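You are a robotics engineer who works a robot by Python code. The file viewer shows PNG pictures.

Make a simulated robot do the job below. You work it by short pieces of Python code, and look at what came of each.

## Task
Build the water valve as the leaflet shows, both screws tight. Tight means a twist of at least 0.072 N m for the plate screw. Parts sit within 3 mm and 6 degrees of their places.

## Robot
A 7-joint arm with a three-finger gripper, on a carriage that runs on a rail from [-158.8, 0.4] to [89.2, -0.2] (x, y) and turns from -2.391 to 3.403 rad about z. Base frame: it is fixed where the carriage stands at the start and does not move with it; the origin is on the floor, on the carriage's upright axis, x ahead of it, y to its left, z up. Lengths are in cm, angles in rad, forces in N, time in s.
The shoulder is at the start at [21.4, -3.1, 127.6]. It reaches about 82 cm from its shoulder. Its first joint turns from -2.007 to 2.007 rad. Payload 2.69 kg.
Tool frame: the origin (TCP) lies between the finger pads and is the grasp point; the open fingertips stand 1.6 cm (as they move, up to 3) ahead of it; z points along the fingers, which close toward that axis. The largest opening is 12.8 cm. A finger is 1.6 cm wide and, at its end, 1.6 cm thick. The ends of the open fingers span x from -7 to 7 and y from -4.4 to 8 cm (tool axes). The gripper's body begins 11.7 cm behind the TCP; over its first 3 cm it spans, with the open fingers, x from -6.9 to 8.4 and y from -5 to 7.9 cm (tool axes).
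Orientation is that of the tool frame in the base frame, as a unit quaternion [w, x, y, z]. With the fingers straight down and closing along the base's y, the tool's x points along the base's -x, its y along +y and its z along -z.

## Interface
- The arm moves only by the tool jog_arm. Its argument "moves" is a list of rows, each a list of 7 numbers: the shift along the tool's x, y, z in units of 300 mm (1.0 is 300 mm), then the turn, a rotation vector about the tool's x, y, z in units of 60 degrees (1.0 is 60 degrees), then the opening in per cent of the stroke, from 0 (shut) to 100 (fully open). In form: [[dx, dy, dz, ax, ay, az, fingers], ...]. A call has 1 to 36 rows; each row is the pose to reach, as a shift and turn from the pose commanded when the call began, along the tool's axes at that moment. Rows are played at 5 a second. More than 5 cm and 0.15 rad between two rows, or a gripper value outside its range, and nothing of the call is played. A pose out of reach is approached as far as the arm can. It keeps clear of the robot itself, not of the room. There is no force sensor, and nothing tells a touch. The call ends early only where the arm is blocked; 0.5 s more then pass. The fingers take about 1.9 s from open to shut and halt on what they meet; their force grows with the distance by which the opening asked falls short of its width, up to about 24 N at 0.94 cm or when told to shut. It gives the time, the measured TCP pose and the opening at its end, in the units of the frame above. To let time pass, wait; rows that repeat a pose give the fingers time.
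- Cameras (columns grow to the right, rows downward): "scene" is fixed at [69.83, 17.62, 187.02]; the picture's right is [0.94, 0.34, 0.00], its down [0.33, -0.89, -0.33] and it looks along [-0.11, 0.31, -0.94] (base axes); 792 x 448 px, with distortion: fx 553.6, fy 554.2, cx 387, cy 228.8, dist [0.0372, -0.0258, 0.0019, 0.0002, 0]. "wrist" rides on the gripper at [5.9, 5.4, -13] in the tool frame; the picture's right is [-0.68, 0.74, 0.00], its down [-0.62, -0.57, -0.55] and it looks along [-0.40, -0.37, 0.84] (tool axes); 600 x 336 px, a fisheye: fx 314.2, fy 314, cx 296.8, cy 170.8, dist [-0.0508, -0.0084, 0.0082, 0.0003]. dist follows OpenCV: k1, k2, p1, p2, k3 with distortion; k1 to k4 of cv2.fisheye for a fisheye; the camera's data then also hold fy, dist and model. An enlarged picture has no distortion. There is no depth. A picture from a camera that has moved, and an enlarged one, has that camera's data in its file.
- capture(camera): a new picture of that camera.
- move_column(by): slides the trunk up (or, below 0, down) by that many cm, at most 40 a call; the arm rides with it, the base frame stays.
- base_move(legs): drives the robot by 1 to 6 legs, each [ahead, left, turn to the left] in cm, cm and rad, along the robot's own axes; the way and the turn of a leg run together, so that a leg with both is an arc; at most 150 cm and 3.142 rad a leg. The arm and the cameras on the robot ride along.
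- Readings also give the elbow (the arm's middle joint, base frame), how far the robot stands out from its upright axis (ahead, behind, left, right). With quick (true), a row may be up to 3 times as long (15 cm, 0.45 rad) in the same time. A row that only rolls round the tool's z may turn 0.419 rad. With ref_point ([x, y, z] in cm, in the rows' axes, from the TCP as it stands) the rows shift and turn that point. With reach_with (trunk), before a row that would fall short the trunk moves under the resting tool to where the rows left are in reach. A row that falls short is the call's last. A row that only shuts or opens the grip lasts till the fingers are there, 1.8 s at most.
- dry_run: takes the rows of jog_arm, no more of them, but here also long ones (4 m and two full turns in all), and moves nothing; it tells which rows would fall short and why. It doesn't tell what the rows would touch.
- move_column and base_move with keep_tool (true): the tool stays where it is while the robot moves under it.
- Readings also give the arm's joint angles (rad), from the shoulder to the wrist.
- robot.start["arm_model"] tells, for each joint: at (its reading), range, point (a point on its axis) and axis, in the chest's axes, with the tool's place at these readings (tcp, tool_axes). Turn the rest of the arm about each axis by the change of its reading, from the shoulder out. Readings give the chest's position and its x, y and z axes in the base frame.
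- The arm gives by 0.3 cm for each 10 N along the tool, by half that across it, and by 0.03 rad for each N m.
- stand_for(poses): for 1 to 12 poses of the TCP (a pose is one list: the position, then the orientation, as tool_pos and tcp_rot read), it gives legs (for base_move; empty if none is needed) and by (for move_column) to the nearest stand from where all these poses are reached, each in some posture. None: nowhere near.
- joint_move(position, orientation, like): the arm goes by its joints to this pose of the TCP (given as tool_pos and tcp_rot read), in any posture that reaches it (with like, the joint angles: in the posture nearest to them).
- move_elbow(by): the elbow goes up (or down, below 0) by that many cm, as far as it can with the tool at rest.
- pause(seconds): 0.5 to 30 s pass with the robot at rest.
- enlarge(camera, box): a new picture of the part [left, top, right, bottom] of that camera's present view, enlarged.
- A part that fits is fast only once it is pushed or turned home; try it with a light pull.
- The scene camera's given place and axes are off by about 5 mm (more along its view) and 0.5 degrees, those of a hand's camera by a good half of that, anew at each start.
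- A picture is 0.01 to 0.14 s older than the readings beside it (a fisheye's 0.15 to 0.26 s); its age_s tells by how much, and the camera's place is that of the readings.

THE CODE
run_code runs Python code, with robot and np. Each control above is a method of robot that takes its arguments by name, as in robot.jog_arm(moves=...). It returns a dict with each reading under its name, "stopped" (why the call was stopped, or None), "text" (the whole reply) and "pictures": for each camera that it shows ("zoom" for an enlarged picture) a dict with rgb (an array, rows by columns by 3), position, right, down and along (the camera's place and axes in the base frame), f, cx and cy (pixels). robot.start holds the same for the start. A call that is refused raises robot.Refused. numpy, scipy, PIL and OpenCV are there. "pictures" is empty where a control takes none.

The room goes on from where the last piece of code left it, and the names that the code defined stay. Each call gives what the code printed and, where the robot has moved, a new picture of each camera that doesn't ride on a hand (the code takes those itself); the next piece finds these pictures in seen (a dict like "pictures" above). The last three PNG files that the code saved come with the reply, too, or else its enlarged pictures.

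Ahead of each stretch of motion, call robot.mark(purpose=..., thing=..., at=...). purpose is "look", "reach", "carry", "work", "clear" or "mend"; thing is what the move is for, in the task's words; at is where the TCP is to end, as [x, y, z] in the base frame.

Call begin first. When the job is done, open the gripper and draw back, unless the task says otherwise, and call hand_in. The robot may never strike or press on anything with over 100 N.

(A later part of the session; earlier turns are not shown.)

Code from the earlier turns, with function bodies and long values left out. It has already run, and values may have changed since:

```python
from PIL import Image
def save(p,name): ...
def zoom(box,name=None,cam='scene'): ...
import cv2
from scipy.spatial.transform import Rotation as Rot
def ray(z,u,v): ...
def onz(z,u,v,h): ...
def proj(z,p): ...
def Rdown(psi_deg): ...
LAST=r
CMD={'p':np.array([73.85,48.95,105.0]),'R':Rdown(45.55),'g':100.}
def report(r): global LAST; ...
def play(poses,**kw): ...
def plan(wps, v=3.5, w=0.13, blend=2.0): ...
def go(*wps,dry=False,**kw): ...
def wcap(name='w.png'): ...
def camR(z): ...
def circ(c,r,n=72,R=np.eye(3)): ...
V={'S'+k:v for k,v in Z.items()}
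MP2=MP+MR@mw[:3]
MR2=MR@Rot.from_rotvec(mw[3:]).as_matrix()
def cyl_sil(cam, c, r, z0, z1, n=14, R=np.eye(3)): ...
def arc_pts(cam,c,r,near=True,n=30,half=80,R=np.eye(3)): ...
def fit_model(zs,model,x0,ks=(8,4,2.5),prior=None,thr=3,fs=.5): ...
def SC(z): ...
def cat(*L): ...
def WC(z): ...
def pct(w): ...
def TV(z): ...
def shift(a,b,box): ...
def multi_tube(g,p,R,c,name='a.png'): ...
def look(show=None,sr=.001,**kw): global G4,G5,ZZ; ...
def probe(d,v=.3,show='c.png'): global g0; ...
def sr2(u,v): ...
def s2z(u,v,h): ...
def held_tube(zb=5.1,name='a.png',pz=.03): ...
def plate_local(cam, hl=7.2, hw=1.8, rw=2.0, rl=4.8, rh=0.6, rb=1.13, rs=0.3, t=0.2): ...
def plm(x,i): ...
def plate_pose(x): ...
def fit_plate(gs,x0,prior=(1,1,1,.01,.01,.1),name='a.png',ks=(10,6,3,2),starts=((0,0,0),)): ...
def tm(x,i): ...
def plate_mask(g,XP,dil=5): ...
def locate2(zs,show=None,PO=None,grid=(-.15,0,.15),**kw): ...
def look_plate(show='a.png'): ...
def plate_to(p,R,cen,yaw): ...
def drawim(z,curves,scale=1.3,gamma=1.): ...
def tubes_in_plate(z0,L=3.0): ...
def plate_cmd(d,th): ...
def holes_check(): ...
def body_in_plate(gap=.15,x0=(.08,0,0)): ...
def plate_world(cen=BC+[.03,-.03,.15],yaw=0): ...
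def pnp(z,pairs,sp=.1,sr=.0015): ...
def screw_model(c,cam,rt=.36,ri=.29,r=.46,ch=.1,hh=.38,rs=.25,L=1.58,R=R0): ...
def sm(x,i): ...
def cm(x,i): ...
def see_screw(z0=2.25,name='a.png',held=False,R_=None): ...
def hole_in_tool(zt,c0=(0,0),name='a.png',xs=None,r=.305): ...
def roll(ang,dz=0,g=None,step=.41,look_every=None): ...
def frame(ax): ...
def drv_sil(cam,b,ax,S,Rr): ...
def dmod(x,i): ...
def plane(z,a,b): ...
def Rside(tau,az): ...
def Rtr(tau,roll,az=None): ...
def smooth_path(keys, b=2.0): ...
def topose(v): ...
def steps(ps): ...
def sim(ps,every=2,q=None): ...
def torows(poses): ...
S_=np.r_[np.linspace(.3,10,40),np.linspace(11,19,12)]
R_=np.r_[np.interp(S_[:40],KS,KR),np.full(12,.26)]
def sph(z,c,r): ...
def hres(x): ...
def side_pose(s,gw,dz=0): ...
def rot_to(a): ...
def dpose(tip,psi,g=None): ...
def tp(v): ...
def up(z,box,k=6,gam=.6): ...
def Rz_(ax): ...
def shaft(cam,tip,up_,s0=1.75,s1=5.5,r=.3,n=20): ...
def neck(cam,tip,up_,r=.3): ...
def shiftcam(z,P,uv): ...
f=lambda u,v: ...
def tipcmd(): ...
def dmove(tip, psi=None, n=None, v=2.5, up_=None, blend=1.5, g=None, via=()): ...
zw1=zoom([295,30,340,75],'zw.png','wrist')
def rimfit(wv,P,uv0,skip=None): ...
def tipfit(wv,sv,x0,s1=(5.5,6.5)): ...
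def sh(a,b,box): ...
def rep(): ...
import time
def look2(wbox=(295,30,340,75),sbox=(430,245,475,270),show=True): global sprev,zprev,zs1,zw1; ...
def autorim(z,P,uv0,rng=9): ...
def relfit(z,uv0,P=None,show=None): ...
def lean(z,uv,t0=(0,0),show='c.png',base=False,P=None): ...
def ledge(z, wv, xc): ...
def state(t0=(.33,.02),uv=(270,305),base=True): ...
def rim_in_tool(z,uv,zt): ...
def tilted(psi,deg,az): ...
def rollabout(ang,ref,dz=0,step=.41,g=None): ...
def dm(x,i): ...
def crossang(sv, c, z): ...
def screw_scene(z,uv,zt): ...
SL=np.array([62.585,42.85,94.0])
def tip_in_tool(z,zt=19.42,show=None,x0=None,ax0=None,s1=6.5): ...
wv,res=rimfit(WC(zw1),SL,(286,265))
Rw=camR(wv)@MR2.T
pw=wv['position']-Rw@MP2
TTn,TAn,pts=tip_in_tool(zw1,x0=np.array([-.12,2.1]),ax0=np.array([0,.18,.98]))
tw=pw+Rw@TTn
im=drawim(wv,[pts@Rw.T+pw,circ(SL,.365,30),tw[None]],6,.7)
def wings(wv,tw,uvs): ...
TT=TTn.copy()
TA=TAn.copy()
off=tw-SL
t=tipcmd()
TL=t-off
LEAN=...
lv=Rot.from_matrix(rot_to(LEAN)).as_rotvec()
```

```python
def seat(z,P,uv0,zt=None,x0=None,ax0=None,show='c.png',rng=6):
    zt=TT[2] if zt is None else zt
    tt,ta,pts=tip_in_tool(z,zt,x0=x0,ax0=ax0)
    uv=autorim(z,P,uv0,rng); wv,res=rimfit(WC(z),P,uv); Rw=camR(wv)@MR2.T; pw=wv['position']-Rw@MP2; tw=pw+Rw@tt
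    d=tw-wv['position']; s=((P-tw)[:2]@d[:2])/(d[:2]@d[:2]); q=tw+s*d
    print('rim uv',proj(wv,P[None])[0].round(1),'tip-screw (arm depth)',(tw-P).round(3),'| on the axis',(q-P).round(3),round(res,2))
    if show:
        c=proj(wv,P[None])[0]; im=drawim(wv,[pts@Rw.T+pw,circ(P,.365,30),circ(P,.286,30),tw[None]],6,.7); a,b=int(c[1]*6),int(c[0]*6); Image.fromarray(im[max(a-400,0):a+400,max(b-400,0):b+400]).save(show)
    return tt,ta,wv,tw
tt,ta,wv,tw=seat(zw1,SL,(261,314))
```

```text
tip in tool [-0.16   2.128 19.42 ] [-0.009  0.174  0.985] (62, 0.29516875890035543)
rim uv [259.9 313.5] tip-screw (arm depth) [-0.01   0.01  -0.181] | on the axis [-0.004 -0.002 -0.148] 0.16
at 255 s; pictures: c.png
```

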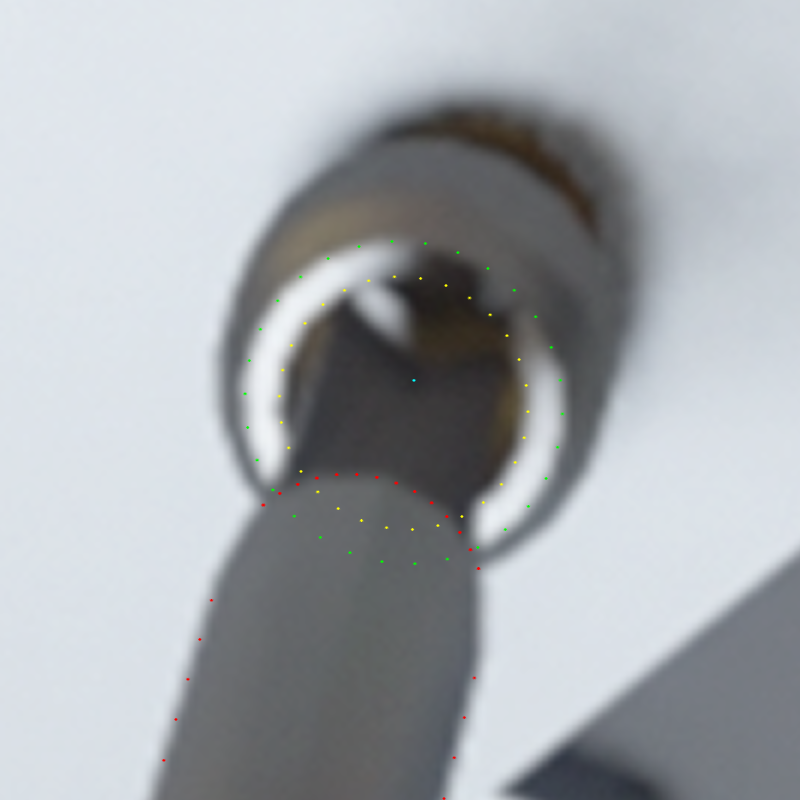

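```python
robot.mark(purpose='work',thing='screwdriver (centre the handle in the fingers)',at=[62.6,42.8,111.5])
play([(CMD['p'].copy(),CMD['R'].copy(),pct(w_)) for w_ in (4.3,4.3,3.6)]); time.sleep(.6)
w=wcap('w.png'); look2(); save(zw1,'b.png')
```

```text
t 256.6 pos [ 62.64  40.34 113.4 ] meas-cmd [-0.03  0.05  0.11] rot [-0.001  0.     0.003] yaw -178.9 gw 3.59 q [ 0.04 -0.59 -0.27  2.05 -0.32  1.34 -2.2 ]
at 257 s; pictures: scene, w.png, a.png, b.png
```

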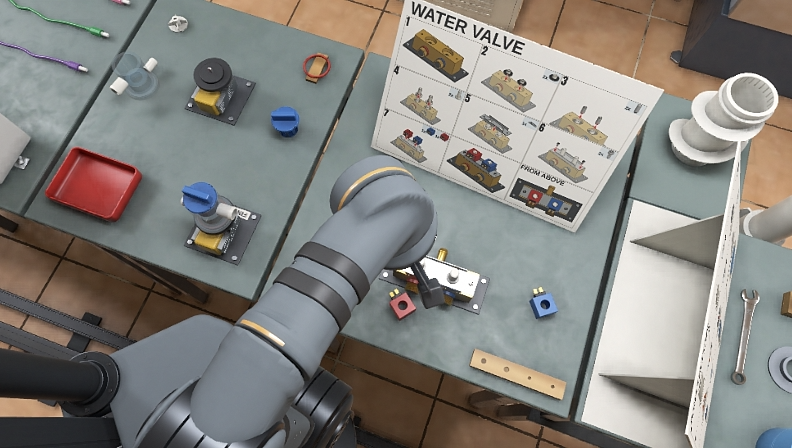

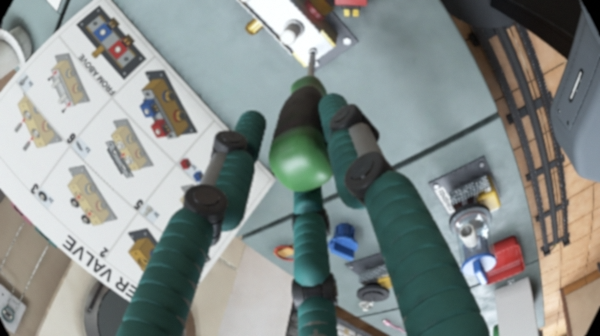

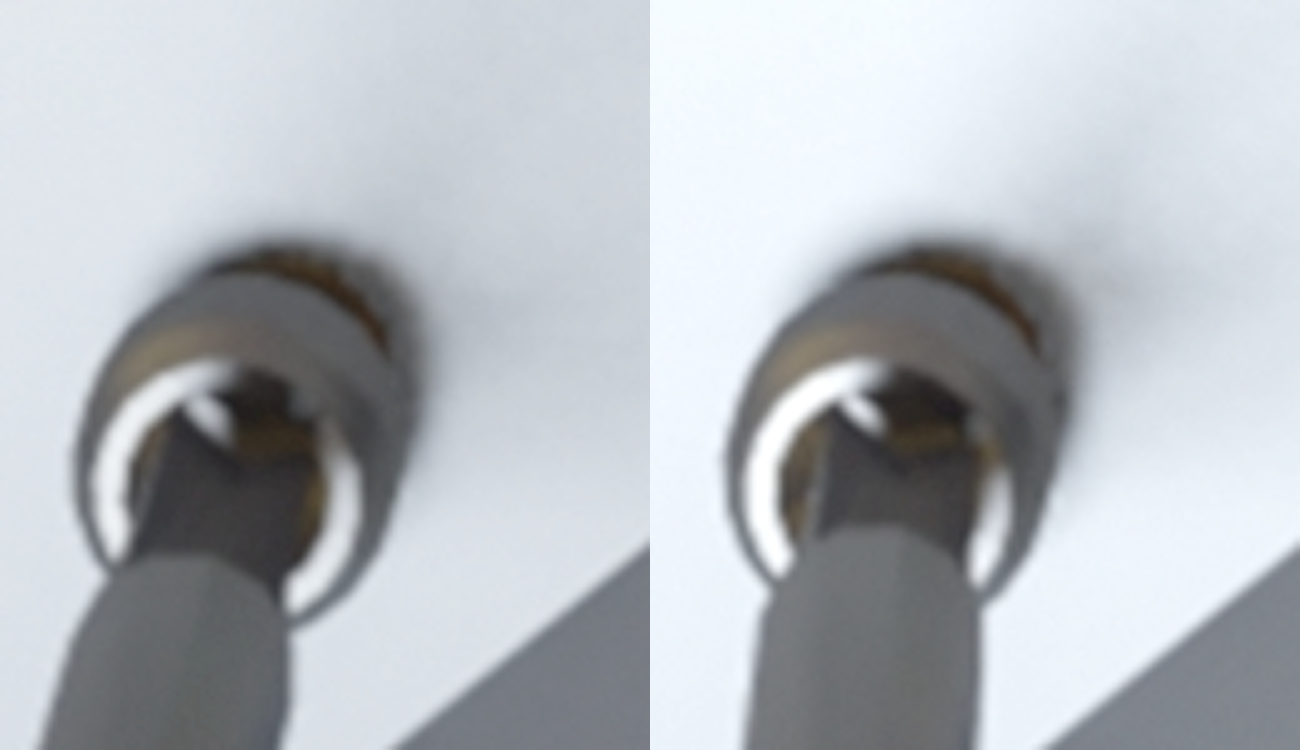

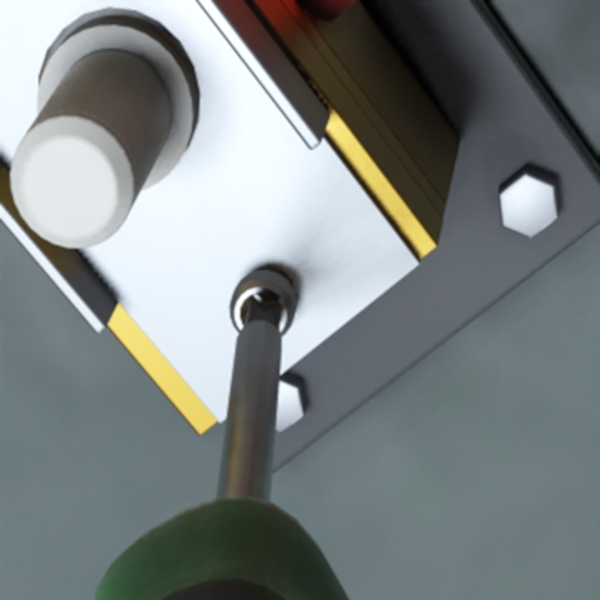

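```python
GC=np.array([-.06,-.075,0]); AXL=np.array([62.57,42.85]); 
def over(ax,z,psi): R=Rdown(psi); return np.r_[ax,z]-R@GC,R
p1,R1=over(AXL,112.2,208)
go(dict(p=p1,R=R1,n=5),blend=1.5)
play([(p1,R1,pct(w_)) for w_ in (3.0,2.0,2.0)]); time.sleep(.6)
print(LAST["joints allow a turn about the tool's z of"])
w=wcap('w.png'); zc=zoom([275,35,320,80],'b.png','wrist')
```

```text
t 258.4 pos [ 62.56  42.82 112.17] meas-cmd [-0.1   0.01 -0.03] rot [-0.006 -0.001  0.   ] yaw -152.0 gw 3.62 q [ 0.03 -0.66  0.04  1.74 -0.49  1.63 -2.69]  
t 259.6 pos [ 62.58  42.81 112.17] meas-cmd [-0.08 -0.   -0.03] rot [-0.004 -0.001  0.   ] yaw -152.0 gw 3.55 q [ 0.03 -0.66  0.04  1.74 -0.49  1.63 -2.69]  
[6.283, -0.349]
at 260 s; pictures: scene, w.png, b.png
```

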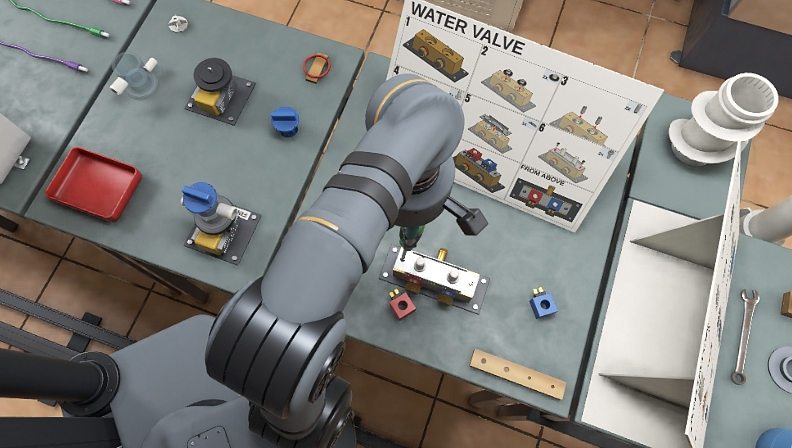

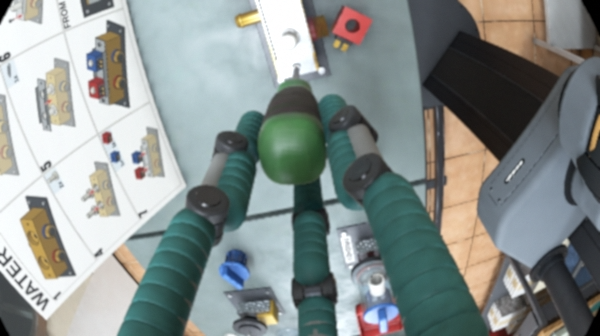

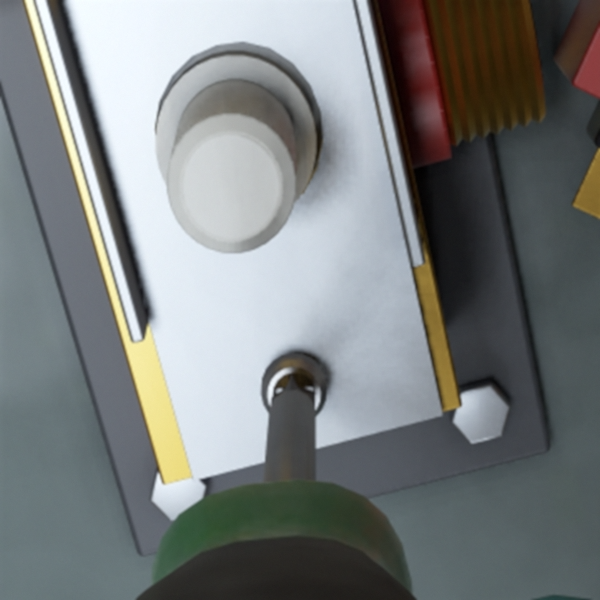

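```python
zh=zoom([215,60,385,230],None,'wrist'); tv=TV(zh)
def hm(x,i,zt=18.35):
    t=np.r_[x[:2],zt]; h=np.r_[x[2:4],0]; ax=(t-h)/np.linalg.norm(t-h); b=t-ax*20.7; F=Rz_(ax)
    return cat(*[cyl_sil(MP2,b+ax*s,r_*x[4] if s<10.5 else .3,0,0,n=1,R=F) for s,r_ in zip(S_,R_) if 1.2<s<5.5 or 8.5<s<9.6 or s>15])
x,sd,res,D=fit_model([tv],hm,[-.06,-.07,-.06,-.07,1.03],ks=(10,6,3),prior=[.3,.3,.3,.3,.05]); print(x,res)
Image.fromarray(drawim(tv,[hm(x,0)[0],np.array([[-.06,-.075,z_] for z_ in np.arange(-2.4,18.4,1)])],2,.6)).save('a.png')
tt,ta,wv,tw=seat(zc,SL,(295,391),zt=18.35,x0=np.array([-.06,-.07]),ax0=np.array([0,0,1.]))
```

```text
[ 0.151  0.049 -0.08  -0.267  1.036] 0.243772364197276
tip in tool [ 0.023 -0.025 18.35 ] [-0.05  -0.032  0.998] (40, 0.0659391947156592)
rim uv [293.5 394.3] tip-screw (arm depth) [ 0.077 -0.017 -0.295] | on the axis [ 0.     0.001 -0.609] 0.12
at 260 s; pictures: a.png, c.png
```

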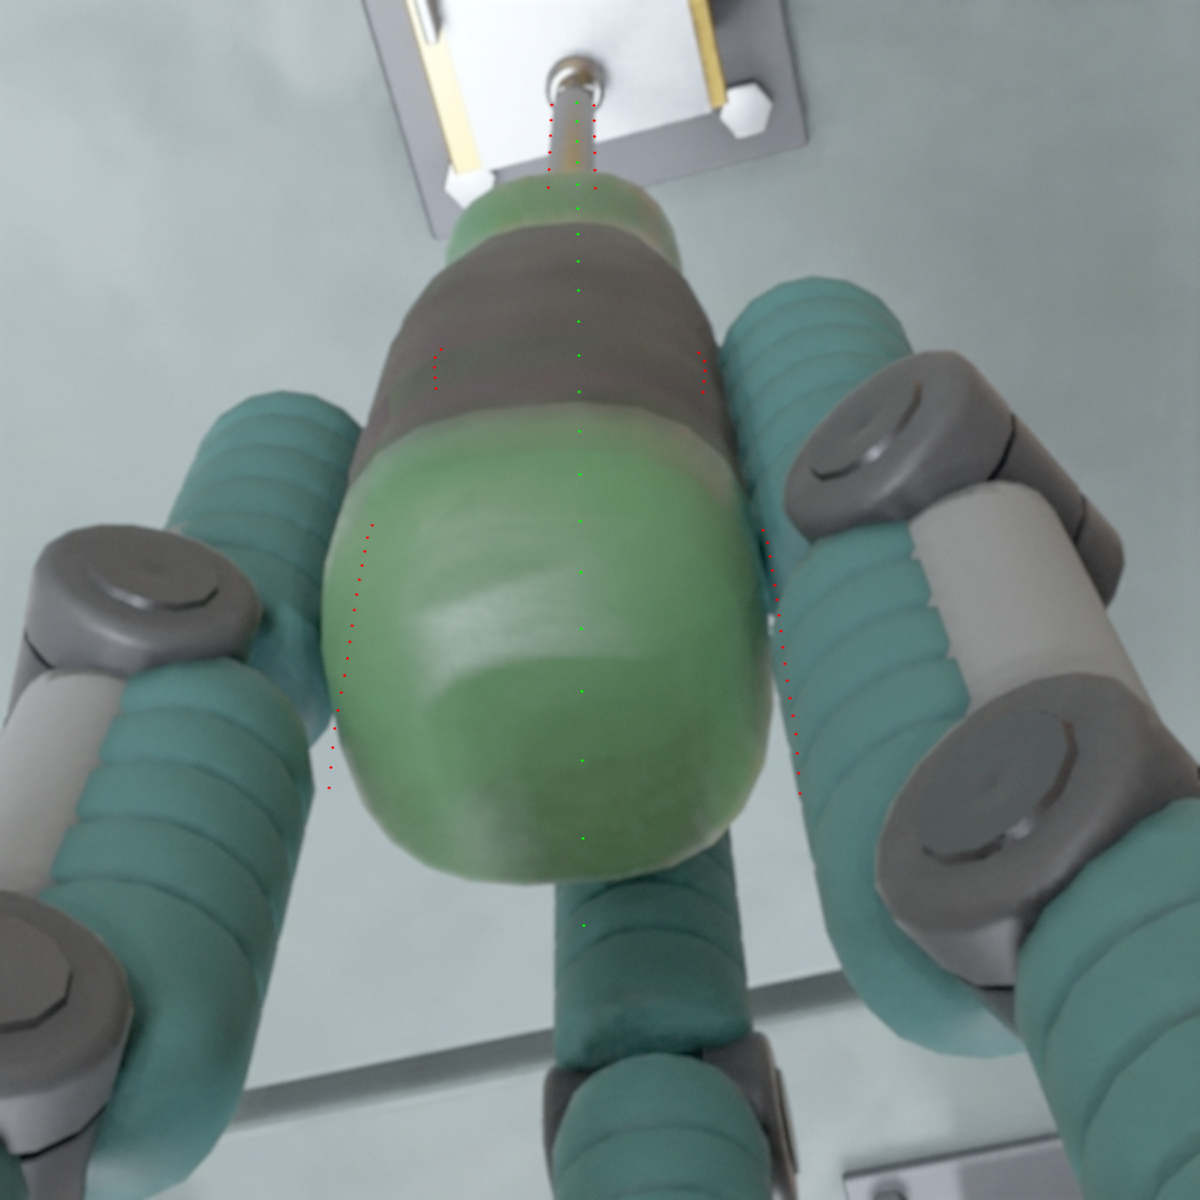

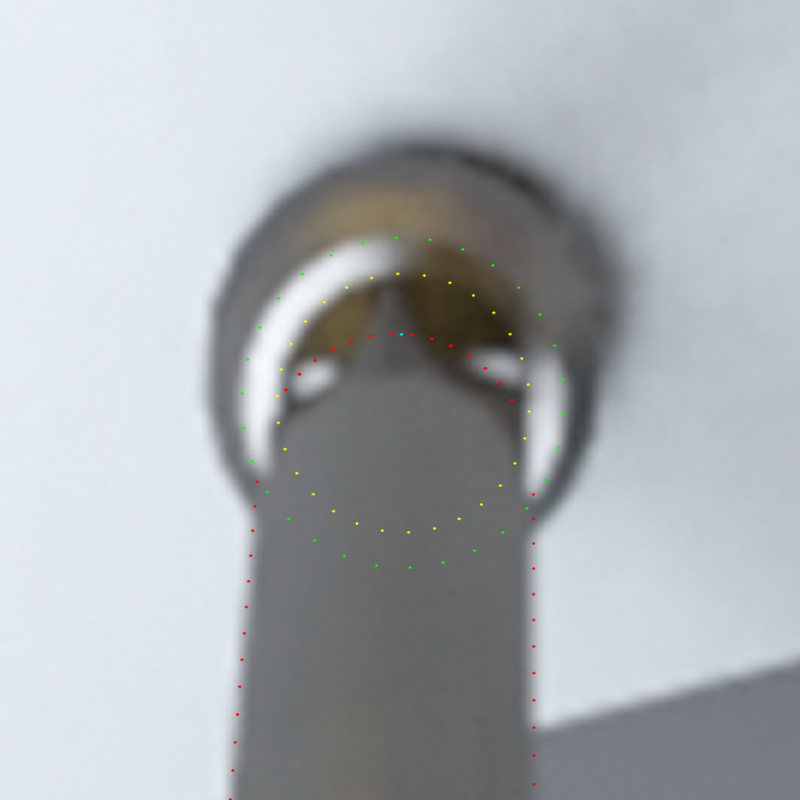

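```python
def rim_tool(z,zt=18.15,uv0=(294,392),rng=9):
    # the screw's rim in the tool frame
    tv=TV(z); G=z['rgb'].mean(2).astype(np.float32); best=None
    for du in np.arange(-rng,rng+1,1.5):
        for dv in np.arange(-rng,rng+1,1.5):
            c=onz(tv,uv0[0]+du,uv0[1]+dv,zt)
            def val(r):
                uv=proj(tv,arc_pts(MP2,c,r,near=True,half=110,n=40,R=np.diag([1,-1,-1.]))[0]).astype(np.float32)
                return cv2.remap(G,uv[:,0:1],uv[:,1:2],cv2.INTER_LINEAR).mean()
            s=2*val(.325)-val(.24)-val(.41)
            if best is None or s>best[0]: best=(s,c)
    def mm(x,i):
        c=np.r_[x,zt]; return cat(arc_pts(MP2,c,.365,near=True,half=110,n=30),arc_pts(MP2,c,.286,near=True,half=110,n=30))
    x,sd,res,D=fit_model([tv],mm,best[1][:2],ks=(2.5,2)); return np.r_[x,zt],proj(tv,np.r_[x,zt][None])[0],res
c,uv,res=rim_tool(zc); print(c,uv,res)
BOXC=[275,35,320,80]
def lookc(name='a.png',k=5):
    global zc,zcp
    zcp=zc; time.sleep(.6); zc=zoom(BOXC,None,'wrist')
    Image.fromarray(np.hstack([up(zcp,(225,310,365,470),k,.7),up(zc,(225,310,365,470),k,.7)])).save(name)
REF=np.r_[c[:2],0]
robot.mark(purpose='work',thing='left screw (tighten)',at=[62.6,42.8,111.6])
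p0=CMD['p'].copy(); Z0=np.array(LAST['tool_pos'])[2]
play([(p0+[0,0,-.15],CMD['R'].copy(),pct(3.05)),(p0+[0,0,-.33],CMD['R'].copy(),pct(3.05))])
rollabout(np.radians(270),REF); lookc(); print(rim_tool(zc)); w=wcap('w.png')
```

```text
[-0.054 -0.092 18.15 ] [293.518 394.214] 0.15285473129455904
t 260.2 pos [ 62.56  42.77 112.16] meas-cmd [-0.1  -0.04  0.29] rot [-0.003 -0.003 -0.002] yaw -152.1 gw 3.6 q [ 0.03 -0.66  0.04  1.75 -0.49  1.62 -2.69]  
t 263.3 pos [ 62.62  42.99 112.06] meas-cmd [-0.    0.03  0.19] rot [ 0.008 -0.002  0.003] yaw -61.8 gw 3.54 q [-0.65  0.4  -0.01  1.81 -0.47  1.6   1.65]  
(array([-0.137, -0.109, 18.15 ]), array([296.698, 399.631]), 0.48319737309900346)
at 263 s; pictures: scene, a.png, w.png
```

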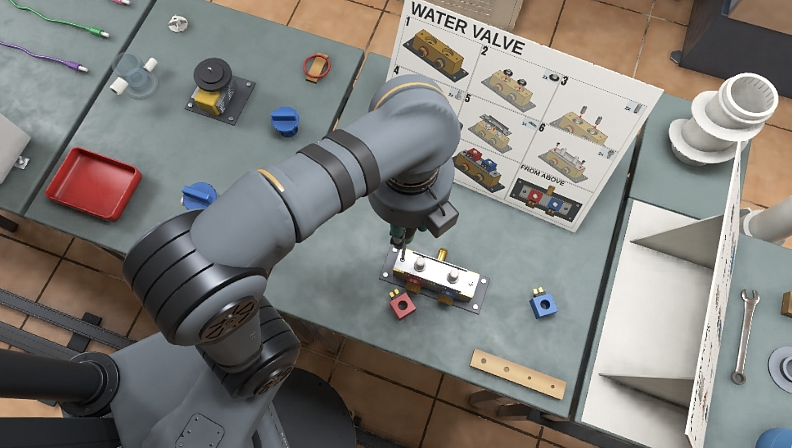

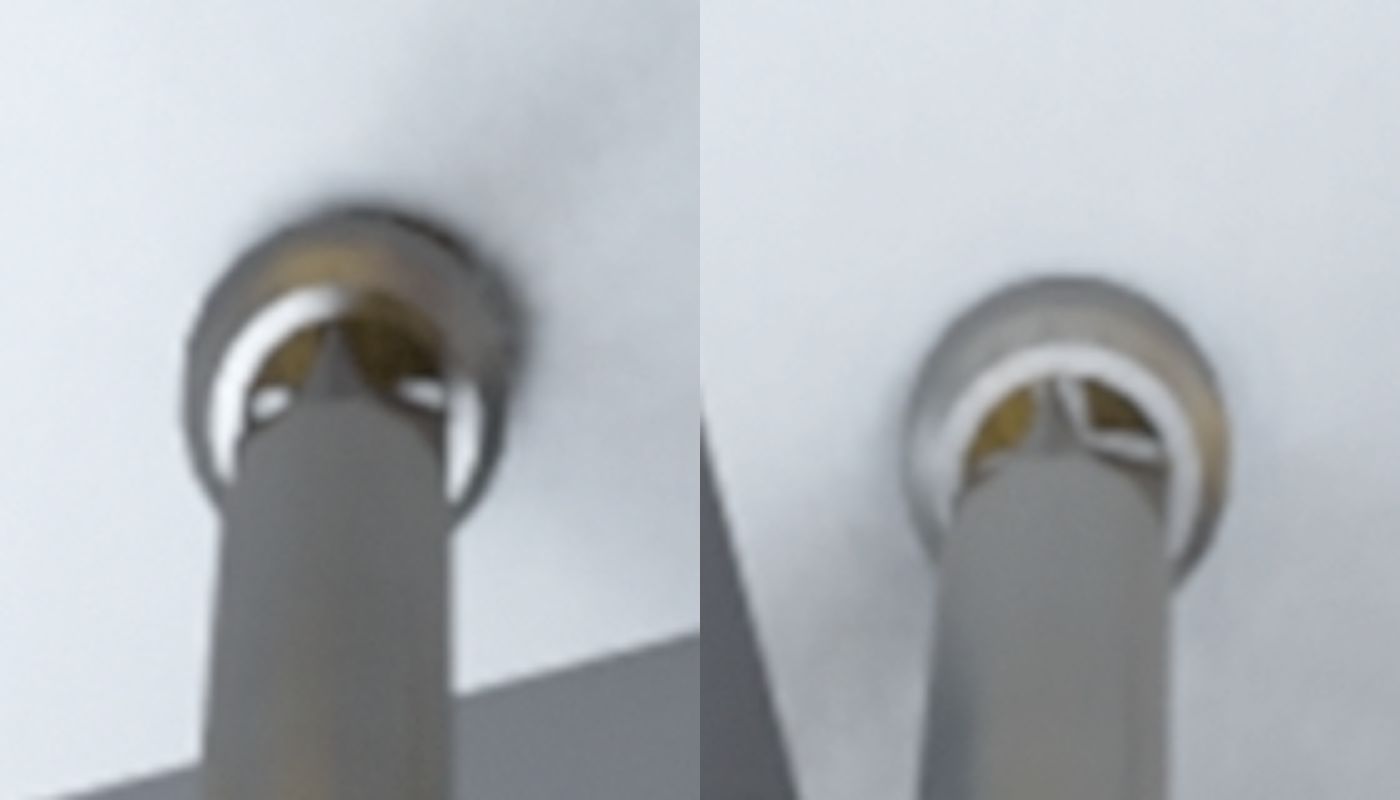

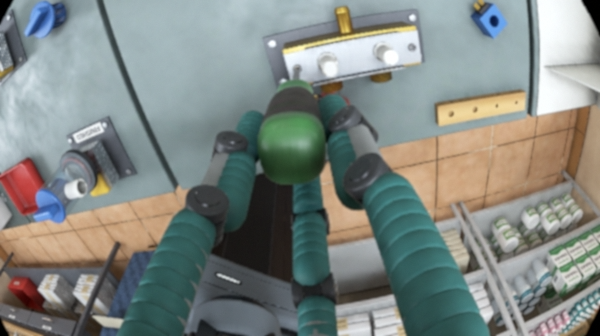

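```python
zl=zoom([390,248,425,268],None)
Image.fromarray(np.hstack([up(V['SL0'],(250,160,390,310),5,.8),up(zl,(250,160,390,310),5,.8)])).save('a.png')
print(sh(V['SL0'],zl,(280,250,355,290)), sh(V['SL0'],zl,(140,40,250,150)))
print(rim_tool(zc,uv0=(297,405),rng=3)); print(LAST["joints allow a turn about the tool's z of"],LAST['elbow'])
```

```text
[-0.35  1.24  0.73] [-0.75  0.93  0.87]
(array([-0.208, -0.154, 18.15 ]), array([297.806, 405.86 ]), 0.14855694328833036)
[1.571, -5.061] [50.52, 22.4, 141.79]
at 263 s; pictures: a.png
```

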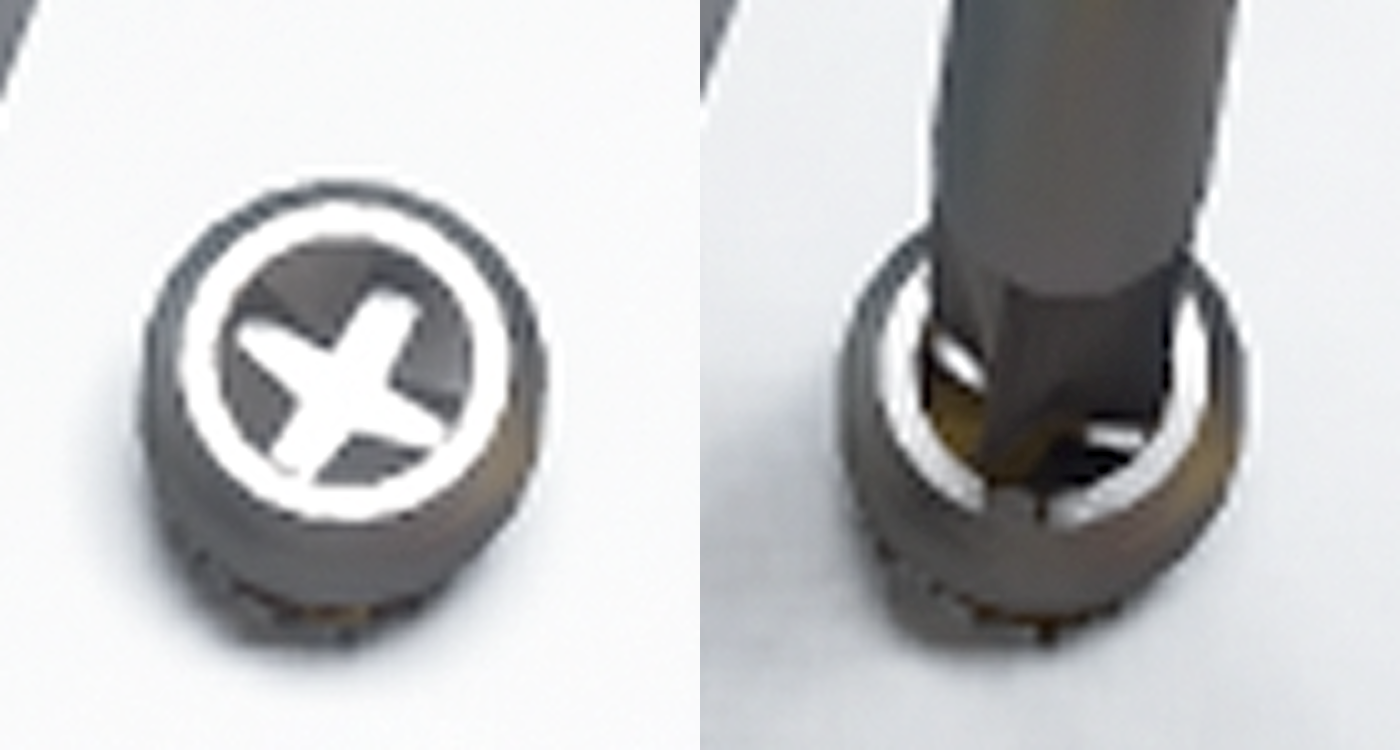

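```python
def stroke(back,fwd,up=.2,down=.28,g_open=3.77,g_on=3.05,step=.41):
    # loosen, roll back round the standing driver, grip, press, roll forward; degrees
    R_0=CMD['R'].copy(); p_=CMD['p'].copy(); rows=[]
    def row(dz,a,w_): rows.append([0,0,float(dz/30),0,0,float(a/60),float(pct(w_))])
    a0=0; dz=0
    if back:
        dz=-up; row(dz,0,g_open); row(dz,0,g_open); n=int(np.ceil(np.radians(back)/step))
        for k in range(1,n+1): row(dz,-back*k/n,g_open)
        a0=-back; row(dz,a0,g_open); row(dz,a0,g_on)
    if down: dz+=down; row(dz,a0,g_on)
    n=int(np.ceil(np.radians(fwd)/step))
    for k in range(1,n+1): row(dz,a0+fwd*k/n,g_on)
    r=robot.jog_arm(moves=rows,ref_point=[float(a) for a in REF])
    R1=R_0@Rot.from_euler('z',a0+fwd,degrees=True).as_matrix()
    CMD.update(p=p_+R_0@REF-R1@REF+R_0[:,2]*dz,R=R1,g=pct(g_on)); report(r)
    if r['stopped']: print(r['text'])
    return r
def lookL(box=[390,248,425,268],ref='SL0',crop=(250,160,390,310),patch=(280,250,355,290)):
    global zl
    zl=zoom(box,None); Image.fromarray(np.hstack([up(V[ref],crop,5,.8),up(zl,crop,5,.8)])).save('b.png'); print('head shift',sh(V[ref],zl,patch))
stroke(270,330); lookc(); lookL(); print(LAST['elbow'],LAST["joints allow a turn about the tool's z of"])
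```

```text
t 270.6 pos [ 62.63  42.83 111.8 ] meas-cmd [-0.04 -0.03  0.01] rot [ 0.003  0.002 -0.006] yaw -122.4 gw 3.03 q [-0.78  0.61  0.02  1.78 -0.47  1.6   2.63]  
head shift [0.1  2.14 0.95]
[49.35, 23.21, 141.59] [0.524, -6.109]
at 271 s; pictures: scene, a.png, b.png
```

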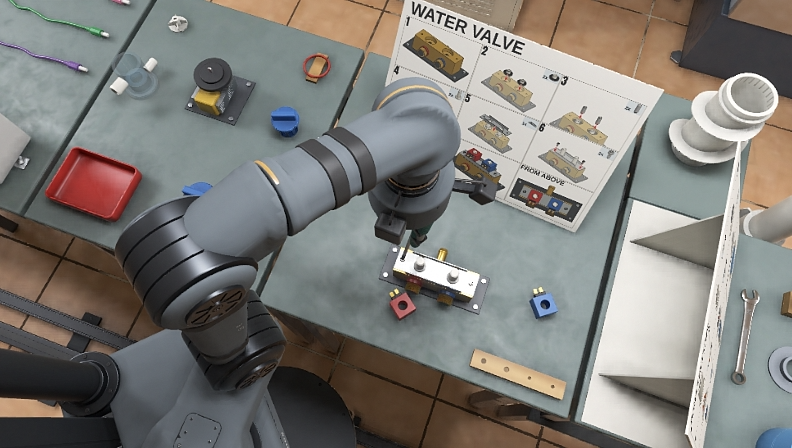

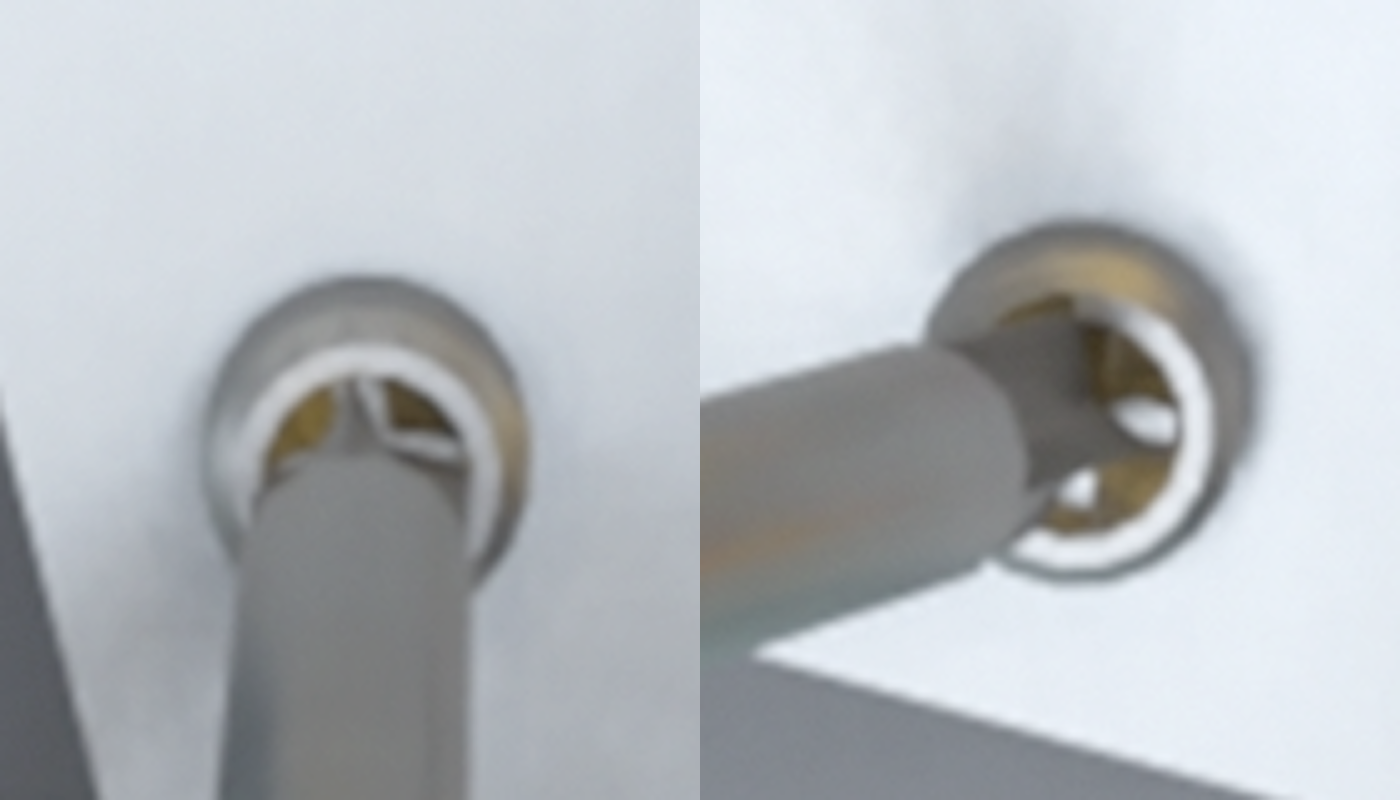

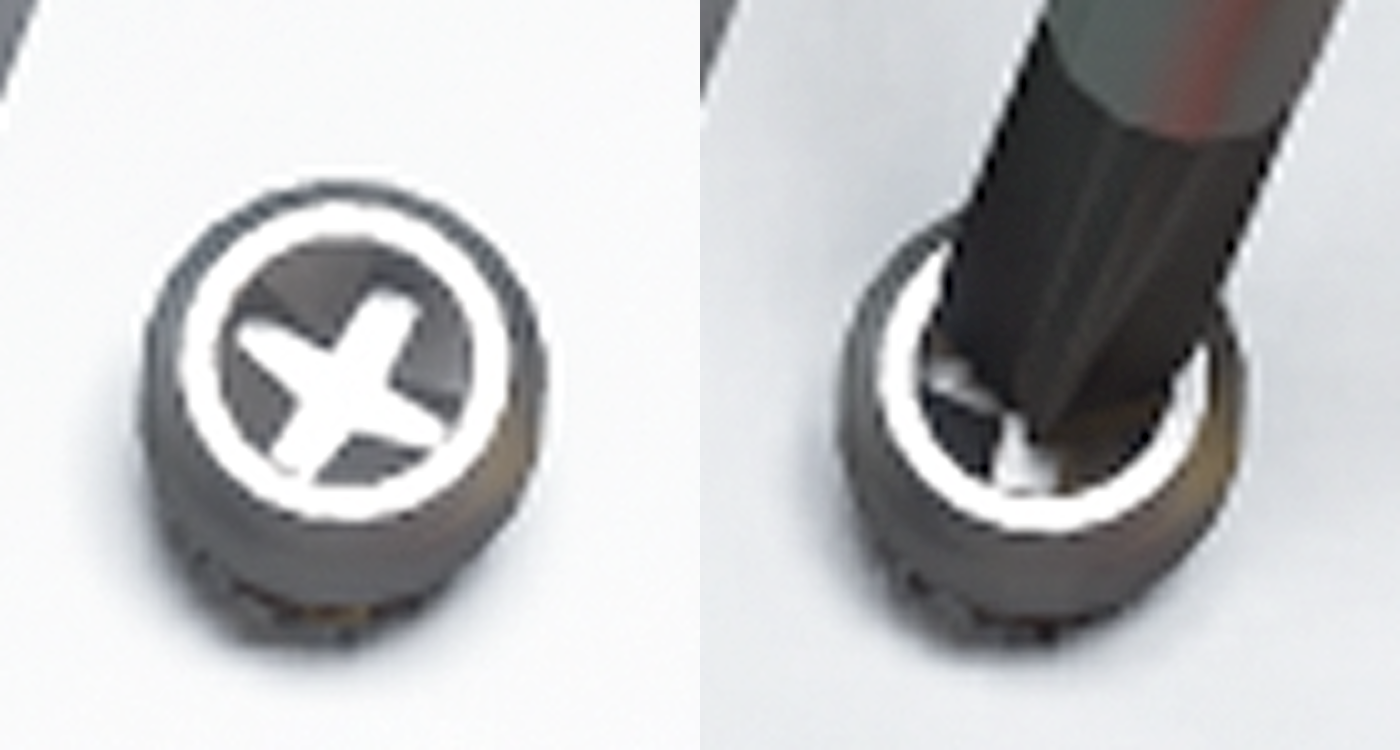

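```python
w=wcap('w.png'); zs=zoom([360,190,480,280],'zs.png'); zh=zoom([130,20,380,270],'zh.png','wrist')
```

```text
at 271 s; pictures: w.png, zs.png, zh.png
```

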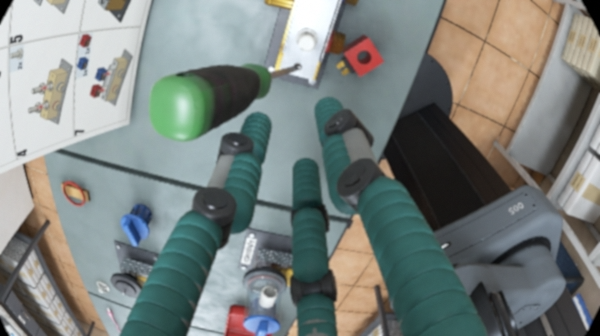

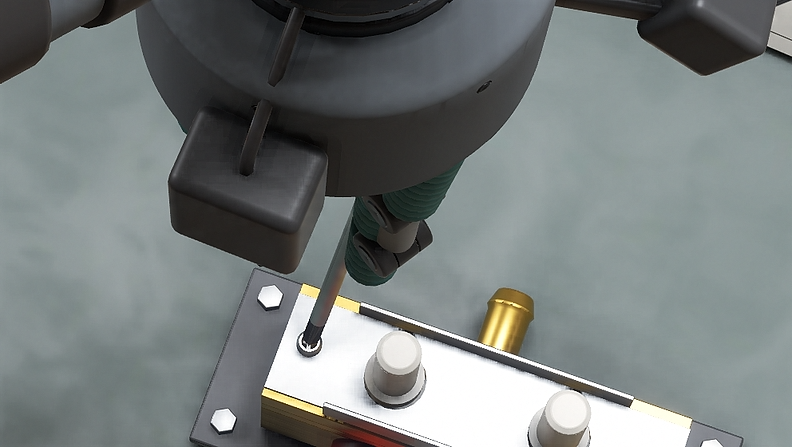

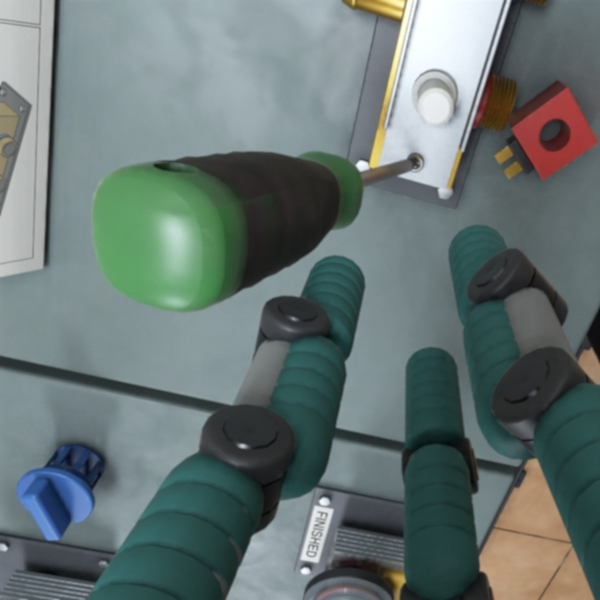

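```python
SLn=SL-[0,0,.085]
wv0=WC(zh); wvh=shiftcam(wv0,SLn,(416.5,162.5))
tipw=SLn-[0,0,.18]
def axv(x): return np.array([x[0],x[1],1.])/np.linalg.norm([x[0],x[1],1.])
def ringpts(x,ss=((1.5,1.62),(5,1.62),(9.3,1.3),(0.3,1.0))):
    u=axv(x); F=Rz_(u); return np.vstack([circ(tipw+u*(20.7-s),r_,24,R=F) for s,r_ in ss]+[tipw+u*s for s in np.arange(0,20.8,1)])
# butt centre by eye
o,d=ray(wvh,150,243)
from scipy.optimize import brentq
ss=np.linspace(8,25,400); dist=np.linalg.norm(o+ss[:,None]*d-tipw,axis=1); k=np.argmin(abs(dist-20.7)); b=o+ss[k]*d; u=(b-tipw)/20.7; print('butt',b,u,np.degrees(np.arccos(u[2])),np.degrees(np.arctan2(u[1],u[0])))
sv=SC(zs)
def m(x,i): return shaft([wvh,sv][i]['position'],tipw,axv(x),1.8,[9,6][i],n=30)
x,sd,res,D=fit_model([wvh,sv],m,u[:2]/u[2],ks=(8,4,2)); u2=axv(x); print(u2,sd,res,np.degrees(np.arccos(u2[2])),np.degrees(np.arctan2(u2[1],u2[0])))
Image.fromarray(drawim(wvh,[ringpts(x),m(x,0)[0]],2,.7)).save('a.png'); Image.fromarray(drawim(sv,[m(x,1)[0]],1.5,.7)).save('b.png')
zh2=zoom([130,20,380,270],None,'wrist'); print('creep',sh(zh,zh2,(85,150,260,320)))
```

```text
butt [ 64.591  48.87  113.447] [0.097 0.291 0.952] 17.775703425183618 71.5685876035188
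[0.072 0.321 0.944] [0.001 0.002] 0.24785777919891896 19.199206391025673 77.33077509872359
creep [-0.  0.  1.]
at 271 s; pictures: a.png, b.png
```

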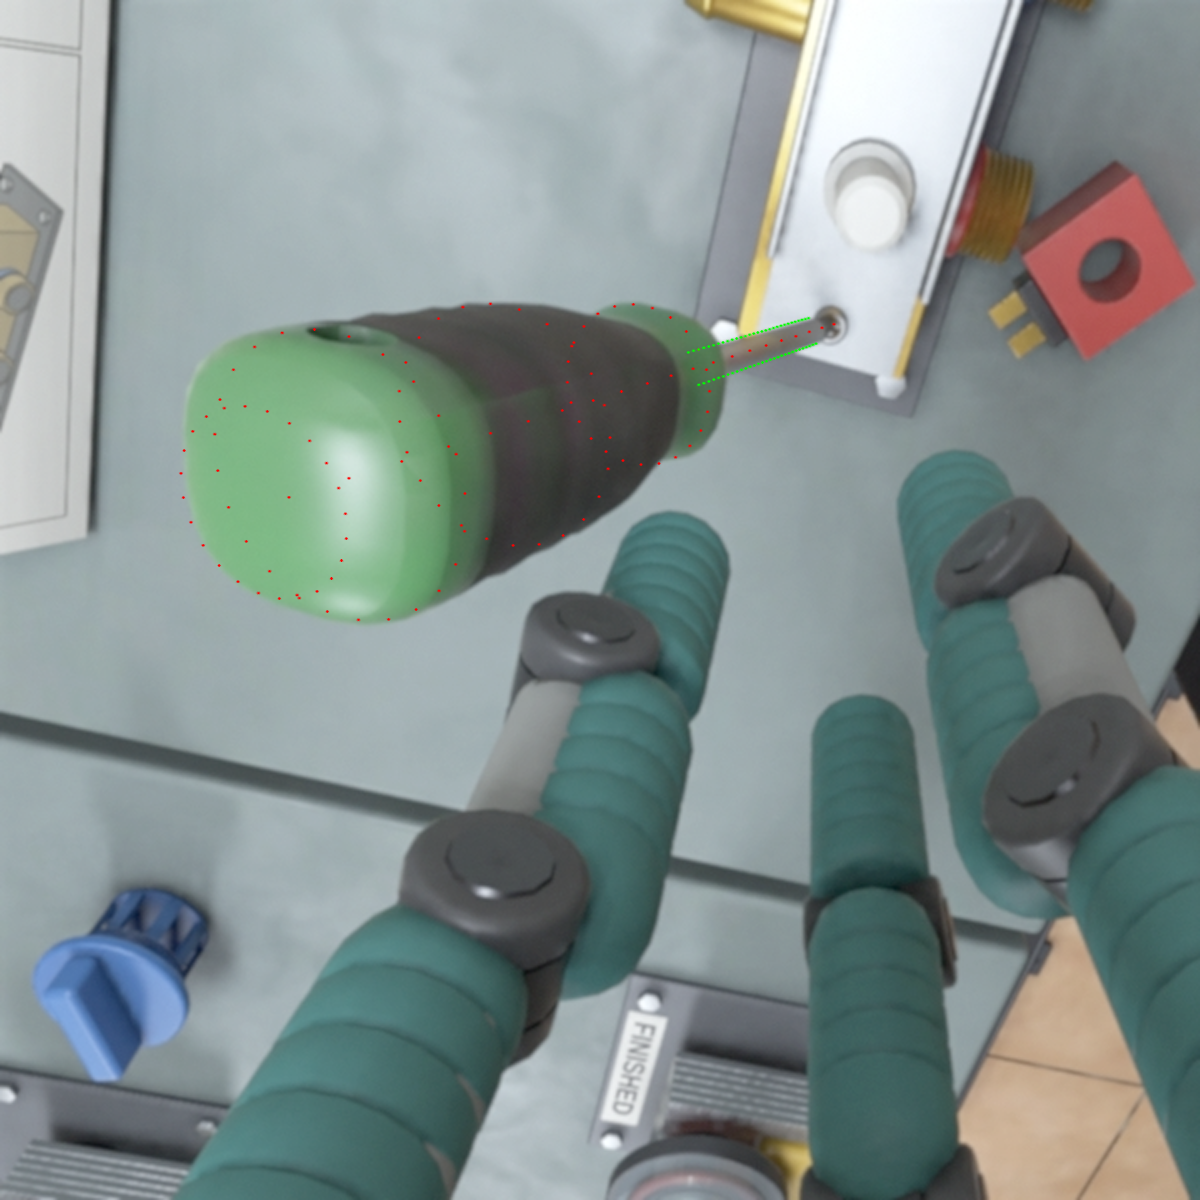

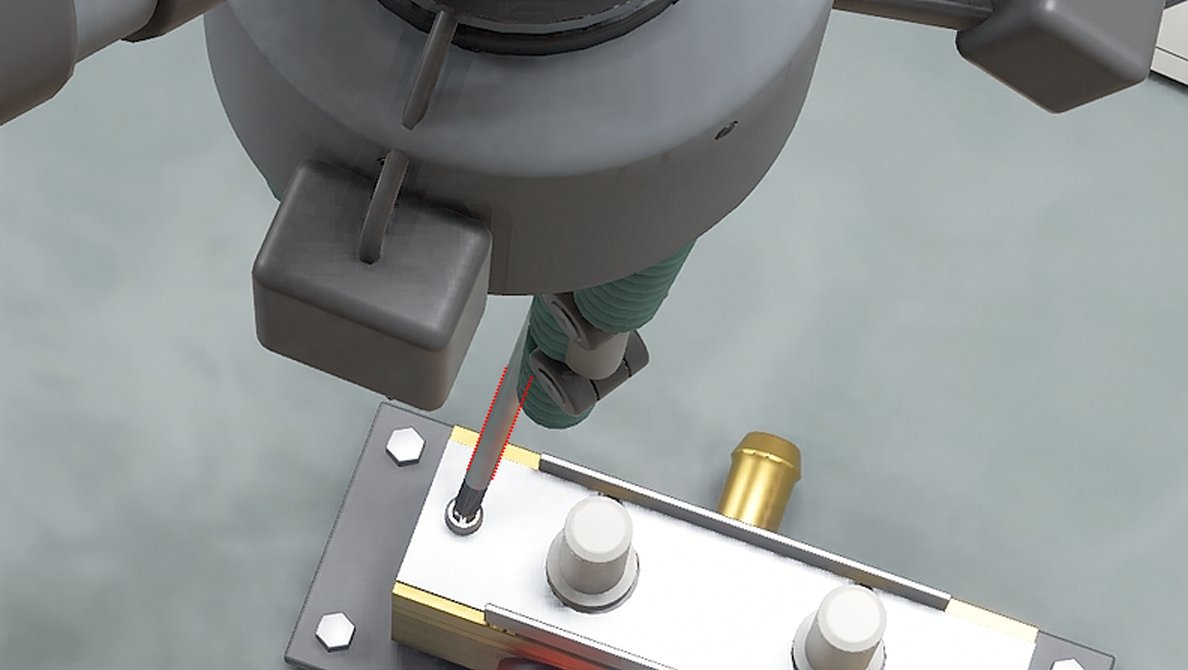

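```python
U=u2.copy(); PSN=-122.
def Rlean(deg,psi=PSN): return tilted(psi,deg,77.3)
def clear_handle(ps):
    S=np.linspace(11,19.1,30); H=tipw+S[:,None]*U; out=[]
    for p,R,g_ in ps:
        w_=g_*.1281; d=9
        for az in (90,210,330):
            e=np.array([np.cos(np.radians(az)),np.sin(np.radians(az)),0])
            F=np.array([p+R@(e*(w_/2+.8)+[0,0,z_]) for z_ in np.linspace(-4,2.2,12)])
            d=min(d,np.linalg.norm(F[:,None]-H[None],axis=2).min()-.85-1.8)
        out.append(round(d,1))
    return out
p0=CMD['p'].copy(); pG=tipw+U*18.35; pA=tipw+U*24.2
psA=plan([dict(p=p0+[0,-.2,6.3],v=3.2),dict(p=pA+[-.3,-1.6,1.9],R=Rlean(9),g=pct(6.3),v=3.2),dict(p=pA,R=Rlean(14),v=2)],blend=1.2)
print(len(psA),steps(psA),clear_handle(psA)); q=sim(psA,1); sim([(pG,Rlean(19.2),0)],1,q)
print(robot.dry_run(moves=torows(psA+[(pG,Rlean(19.2),pct(6.3))]))['text'])
```

```text
7 (np.float64(2.875849844364165), 0.06868221761794657) [np.float64(0.8), np.float64(1.9), np.float64(2.3), np.float64(1.5), np.float64(2.2), np.float64(2.5), np.float64(2.0)]
0 [ 62.7  42.8 113. ] [-0.78  0.6   0.02  1.76 -0.49  1.63  2.62] 0.0 elbow [ 49.  23. 142.] wrist [ 63.  43. 141.] cam [ 70.  45. 126.]
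1 [ 62.7  42.7 115.8] [-0.75  0.56  0.01  1.65 -0.56  1.79  2.56] 0.0 elbow [ 50.  23. 142.] wrist [ 63.  43. 144.] cam [ 70.  45. 129.]
2 [ 62.9  43.6 117.9] [-0.73  0.51  0.06  1.5  -0.64  1.95  2.51] 0.0 elbow [ 51.  24. 142.] wrist [ 63.  44. 146.] cam [ 71.  46. 131.]
3 [ 63.4  46.2 118.3] [-0.69  0.41  0.21  1.29 -0.76  2.14  2.46] 0.0 elbow [ 53.  28. 141.] wrist [ 64.  49. 146.] cam [ 71.  49. 131.]
4 [ 64.   48.7 118.2] [-0.62  0.28  0.38  1.05 -0.93  2.38  2.37] 0.0 elbow [ 55.  32. 139.] wrist [ 65.  53. 146.] cam [ 72.  53. 131.]
5 [ 64.2  50.1 117.1] [-0.56  0.18  0.51  0.9  -1.07  2.55  2.27] 0.0 elbow [ 57.  35. 137.] wrist [ 66.  56. 144.] cam [ 72.  55. 129.]
6 [ 64.3  50.6 116.6] [-0.53  0.14  0.56  0.84 -1.13  2.63  2.22] 0.0 elbow [ 58.  36. 136.] wrist [ 66.  57. 144.] cam [ 73.  56. 128.]
0 [ 63.9  48.7 111.1] [-0.68  0.33  0.55  1.12 -0.88  2.26  2.45] 0.0 elbow [ 56.  36. 136.] wrist [ 66.  58. 138.] cam [ 72.  55. 122.]
every row is in reach
at 271 s; pictures: scene
```

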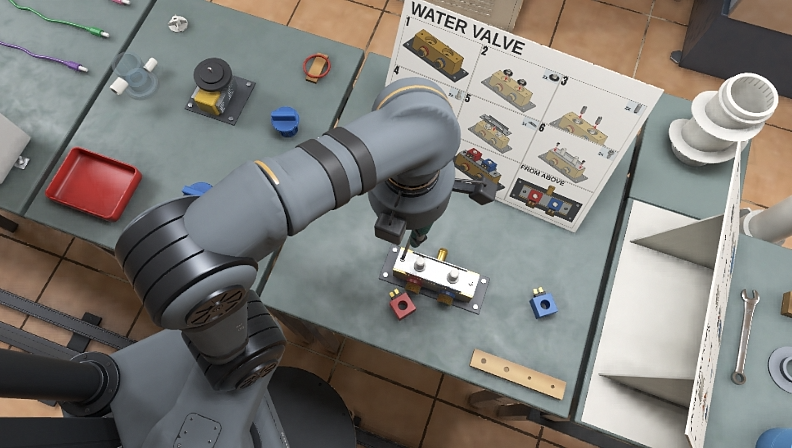

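```python
def green_c(z):
    im=z['rgb'].astype(int); m_=(im[...,1]>im[...,0]*1.2)&(im[...,1]>im[...,2]*1.2)&(im[...,1]>50)
    n,lab,st,cen=cv2.connectedComponentsWithStats(m_.astype(np.uint8))
    if n<2: return None,0
    k=1+np.argmax(st[1:,4]); return cen[k],st[k,4]
def butt_check(z):
    c,a=green_c(z); wv=WC(z); P=tipw+U*19.7; uv=proj(wv,P[None])[0]; s=np.linalg.norm(P-wv['position'])/z['f']
    return (None if c is None else (c-uv)*s), a
print('now',butt_check(zh))
robot.mark(purpose='mend',thing='screwdriver (take it again)',at=[float(a) for a in pG])
play(psA); time.sleep(.25); za=zoom([215,40,385,210],'a.png','wrist'); e,a=butt_check(za); print('butt off by',e,a)
if e is not None and np.linalg.norm(e)<.9:
    RGd=Rlean(19.2); pG2=pG-RGd@GC
    go(dict(p=pG2+U*2.2,R=RGd,g=pct(5.6),v=2.2),dict(p=pG2,g=pct(5.0),v=1.6),blend=1.2)
    play([(pG2,RGd,pct(w_)) for w_ in (5.0,4.0,2.2,2.2)]); time.sleep(.6); w=wcap('w.png'); lookc('b.png')
```

```text
now (array([ 0.165, -0.242]), np.int32(17394))
t 272.5 pos [ 64.26  50.73 116.51] meas-cmd [-0.07  0.12 -0.08] rot [-0.003  0.001 -0.   ] yaw -122.6 gw 6.3 q [-0.5   0.1   0.58  0.78 -1.22  2.74  2.14]  
butt off by [-6.089 -6.119] 730
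at 273 s; pictures: scene, a.png
```

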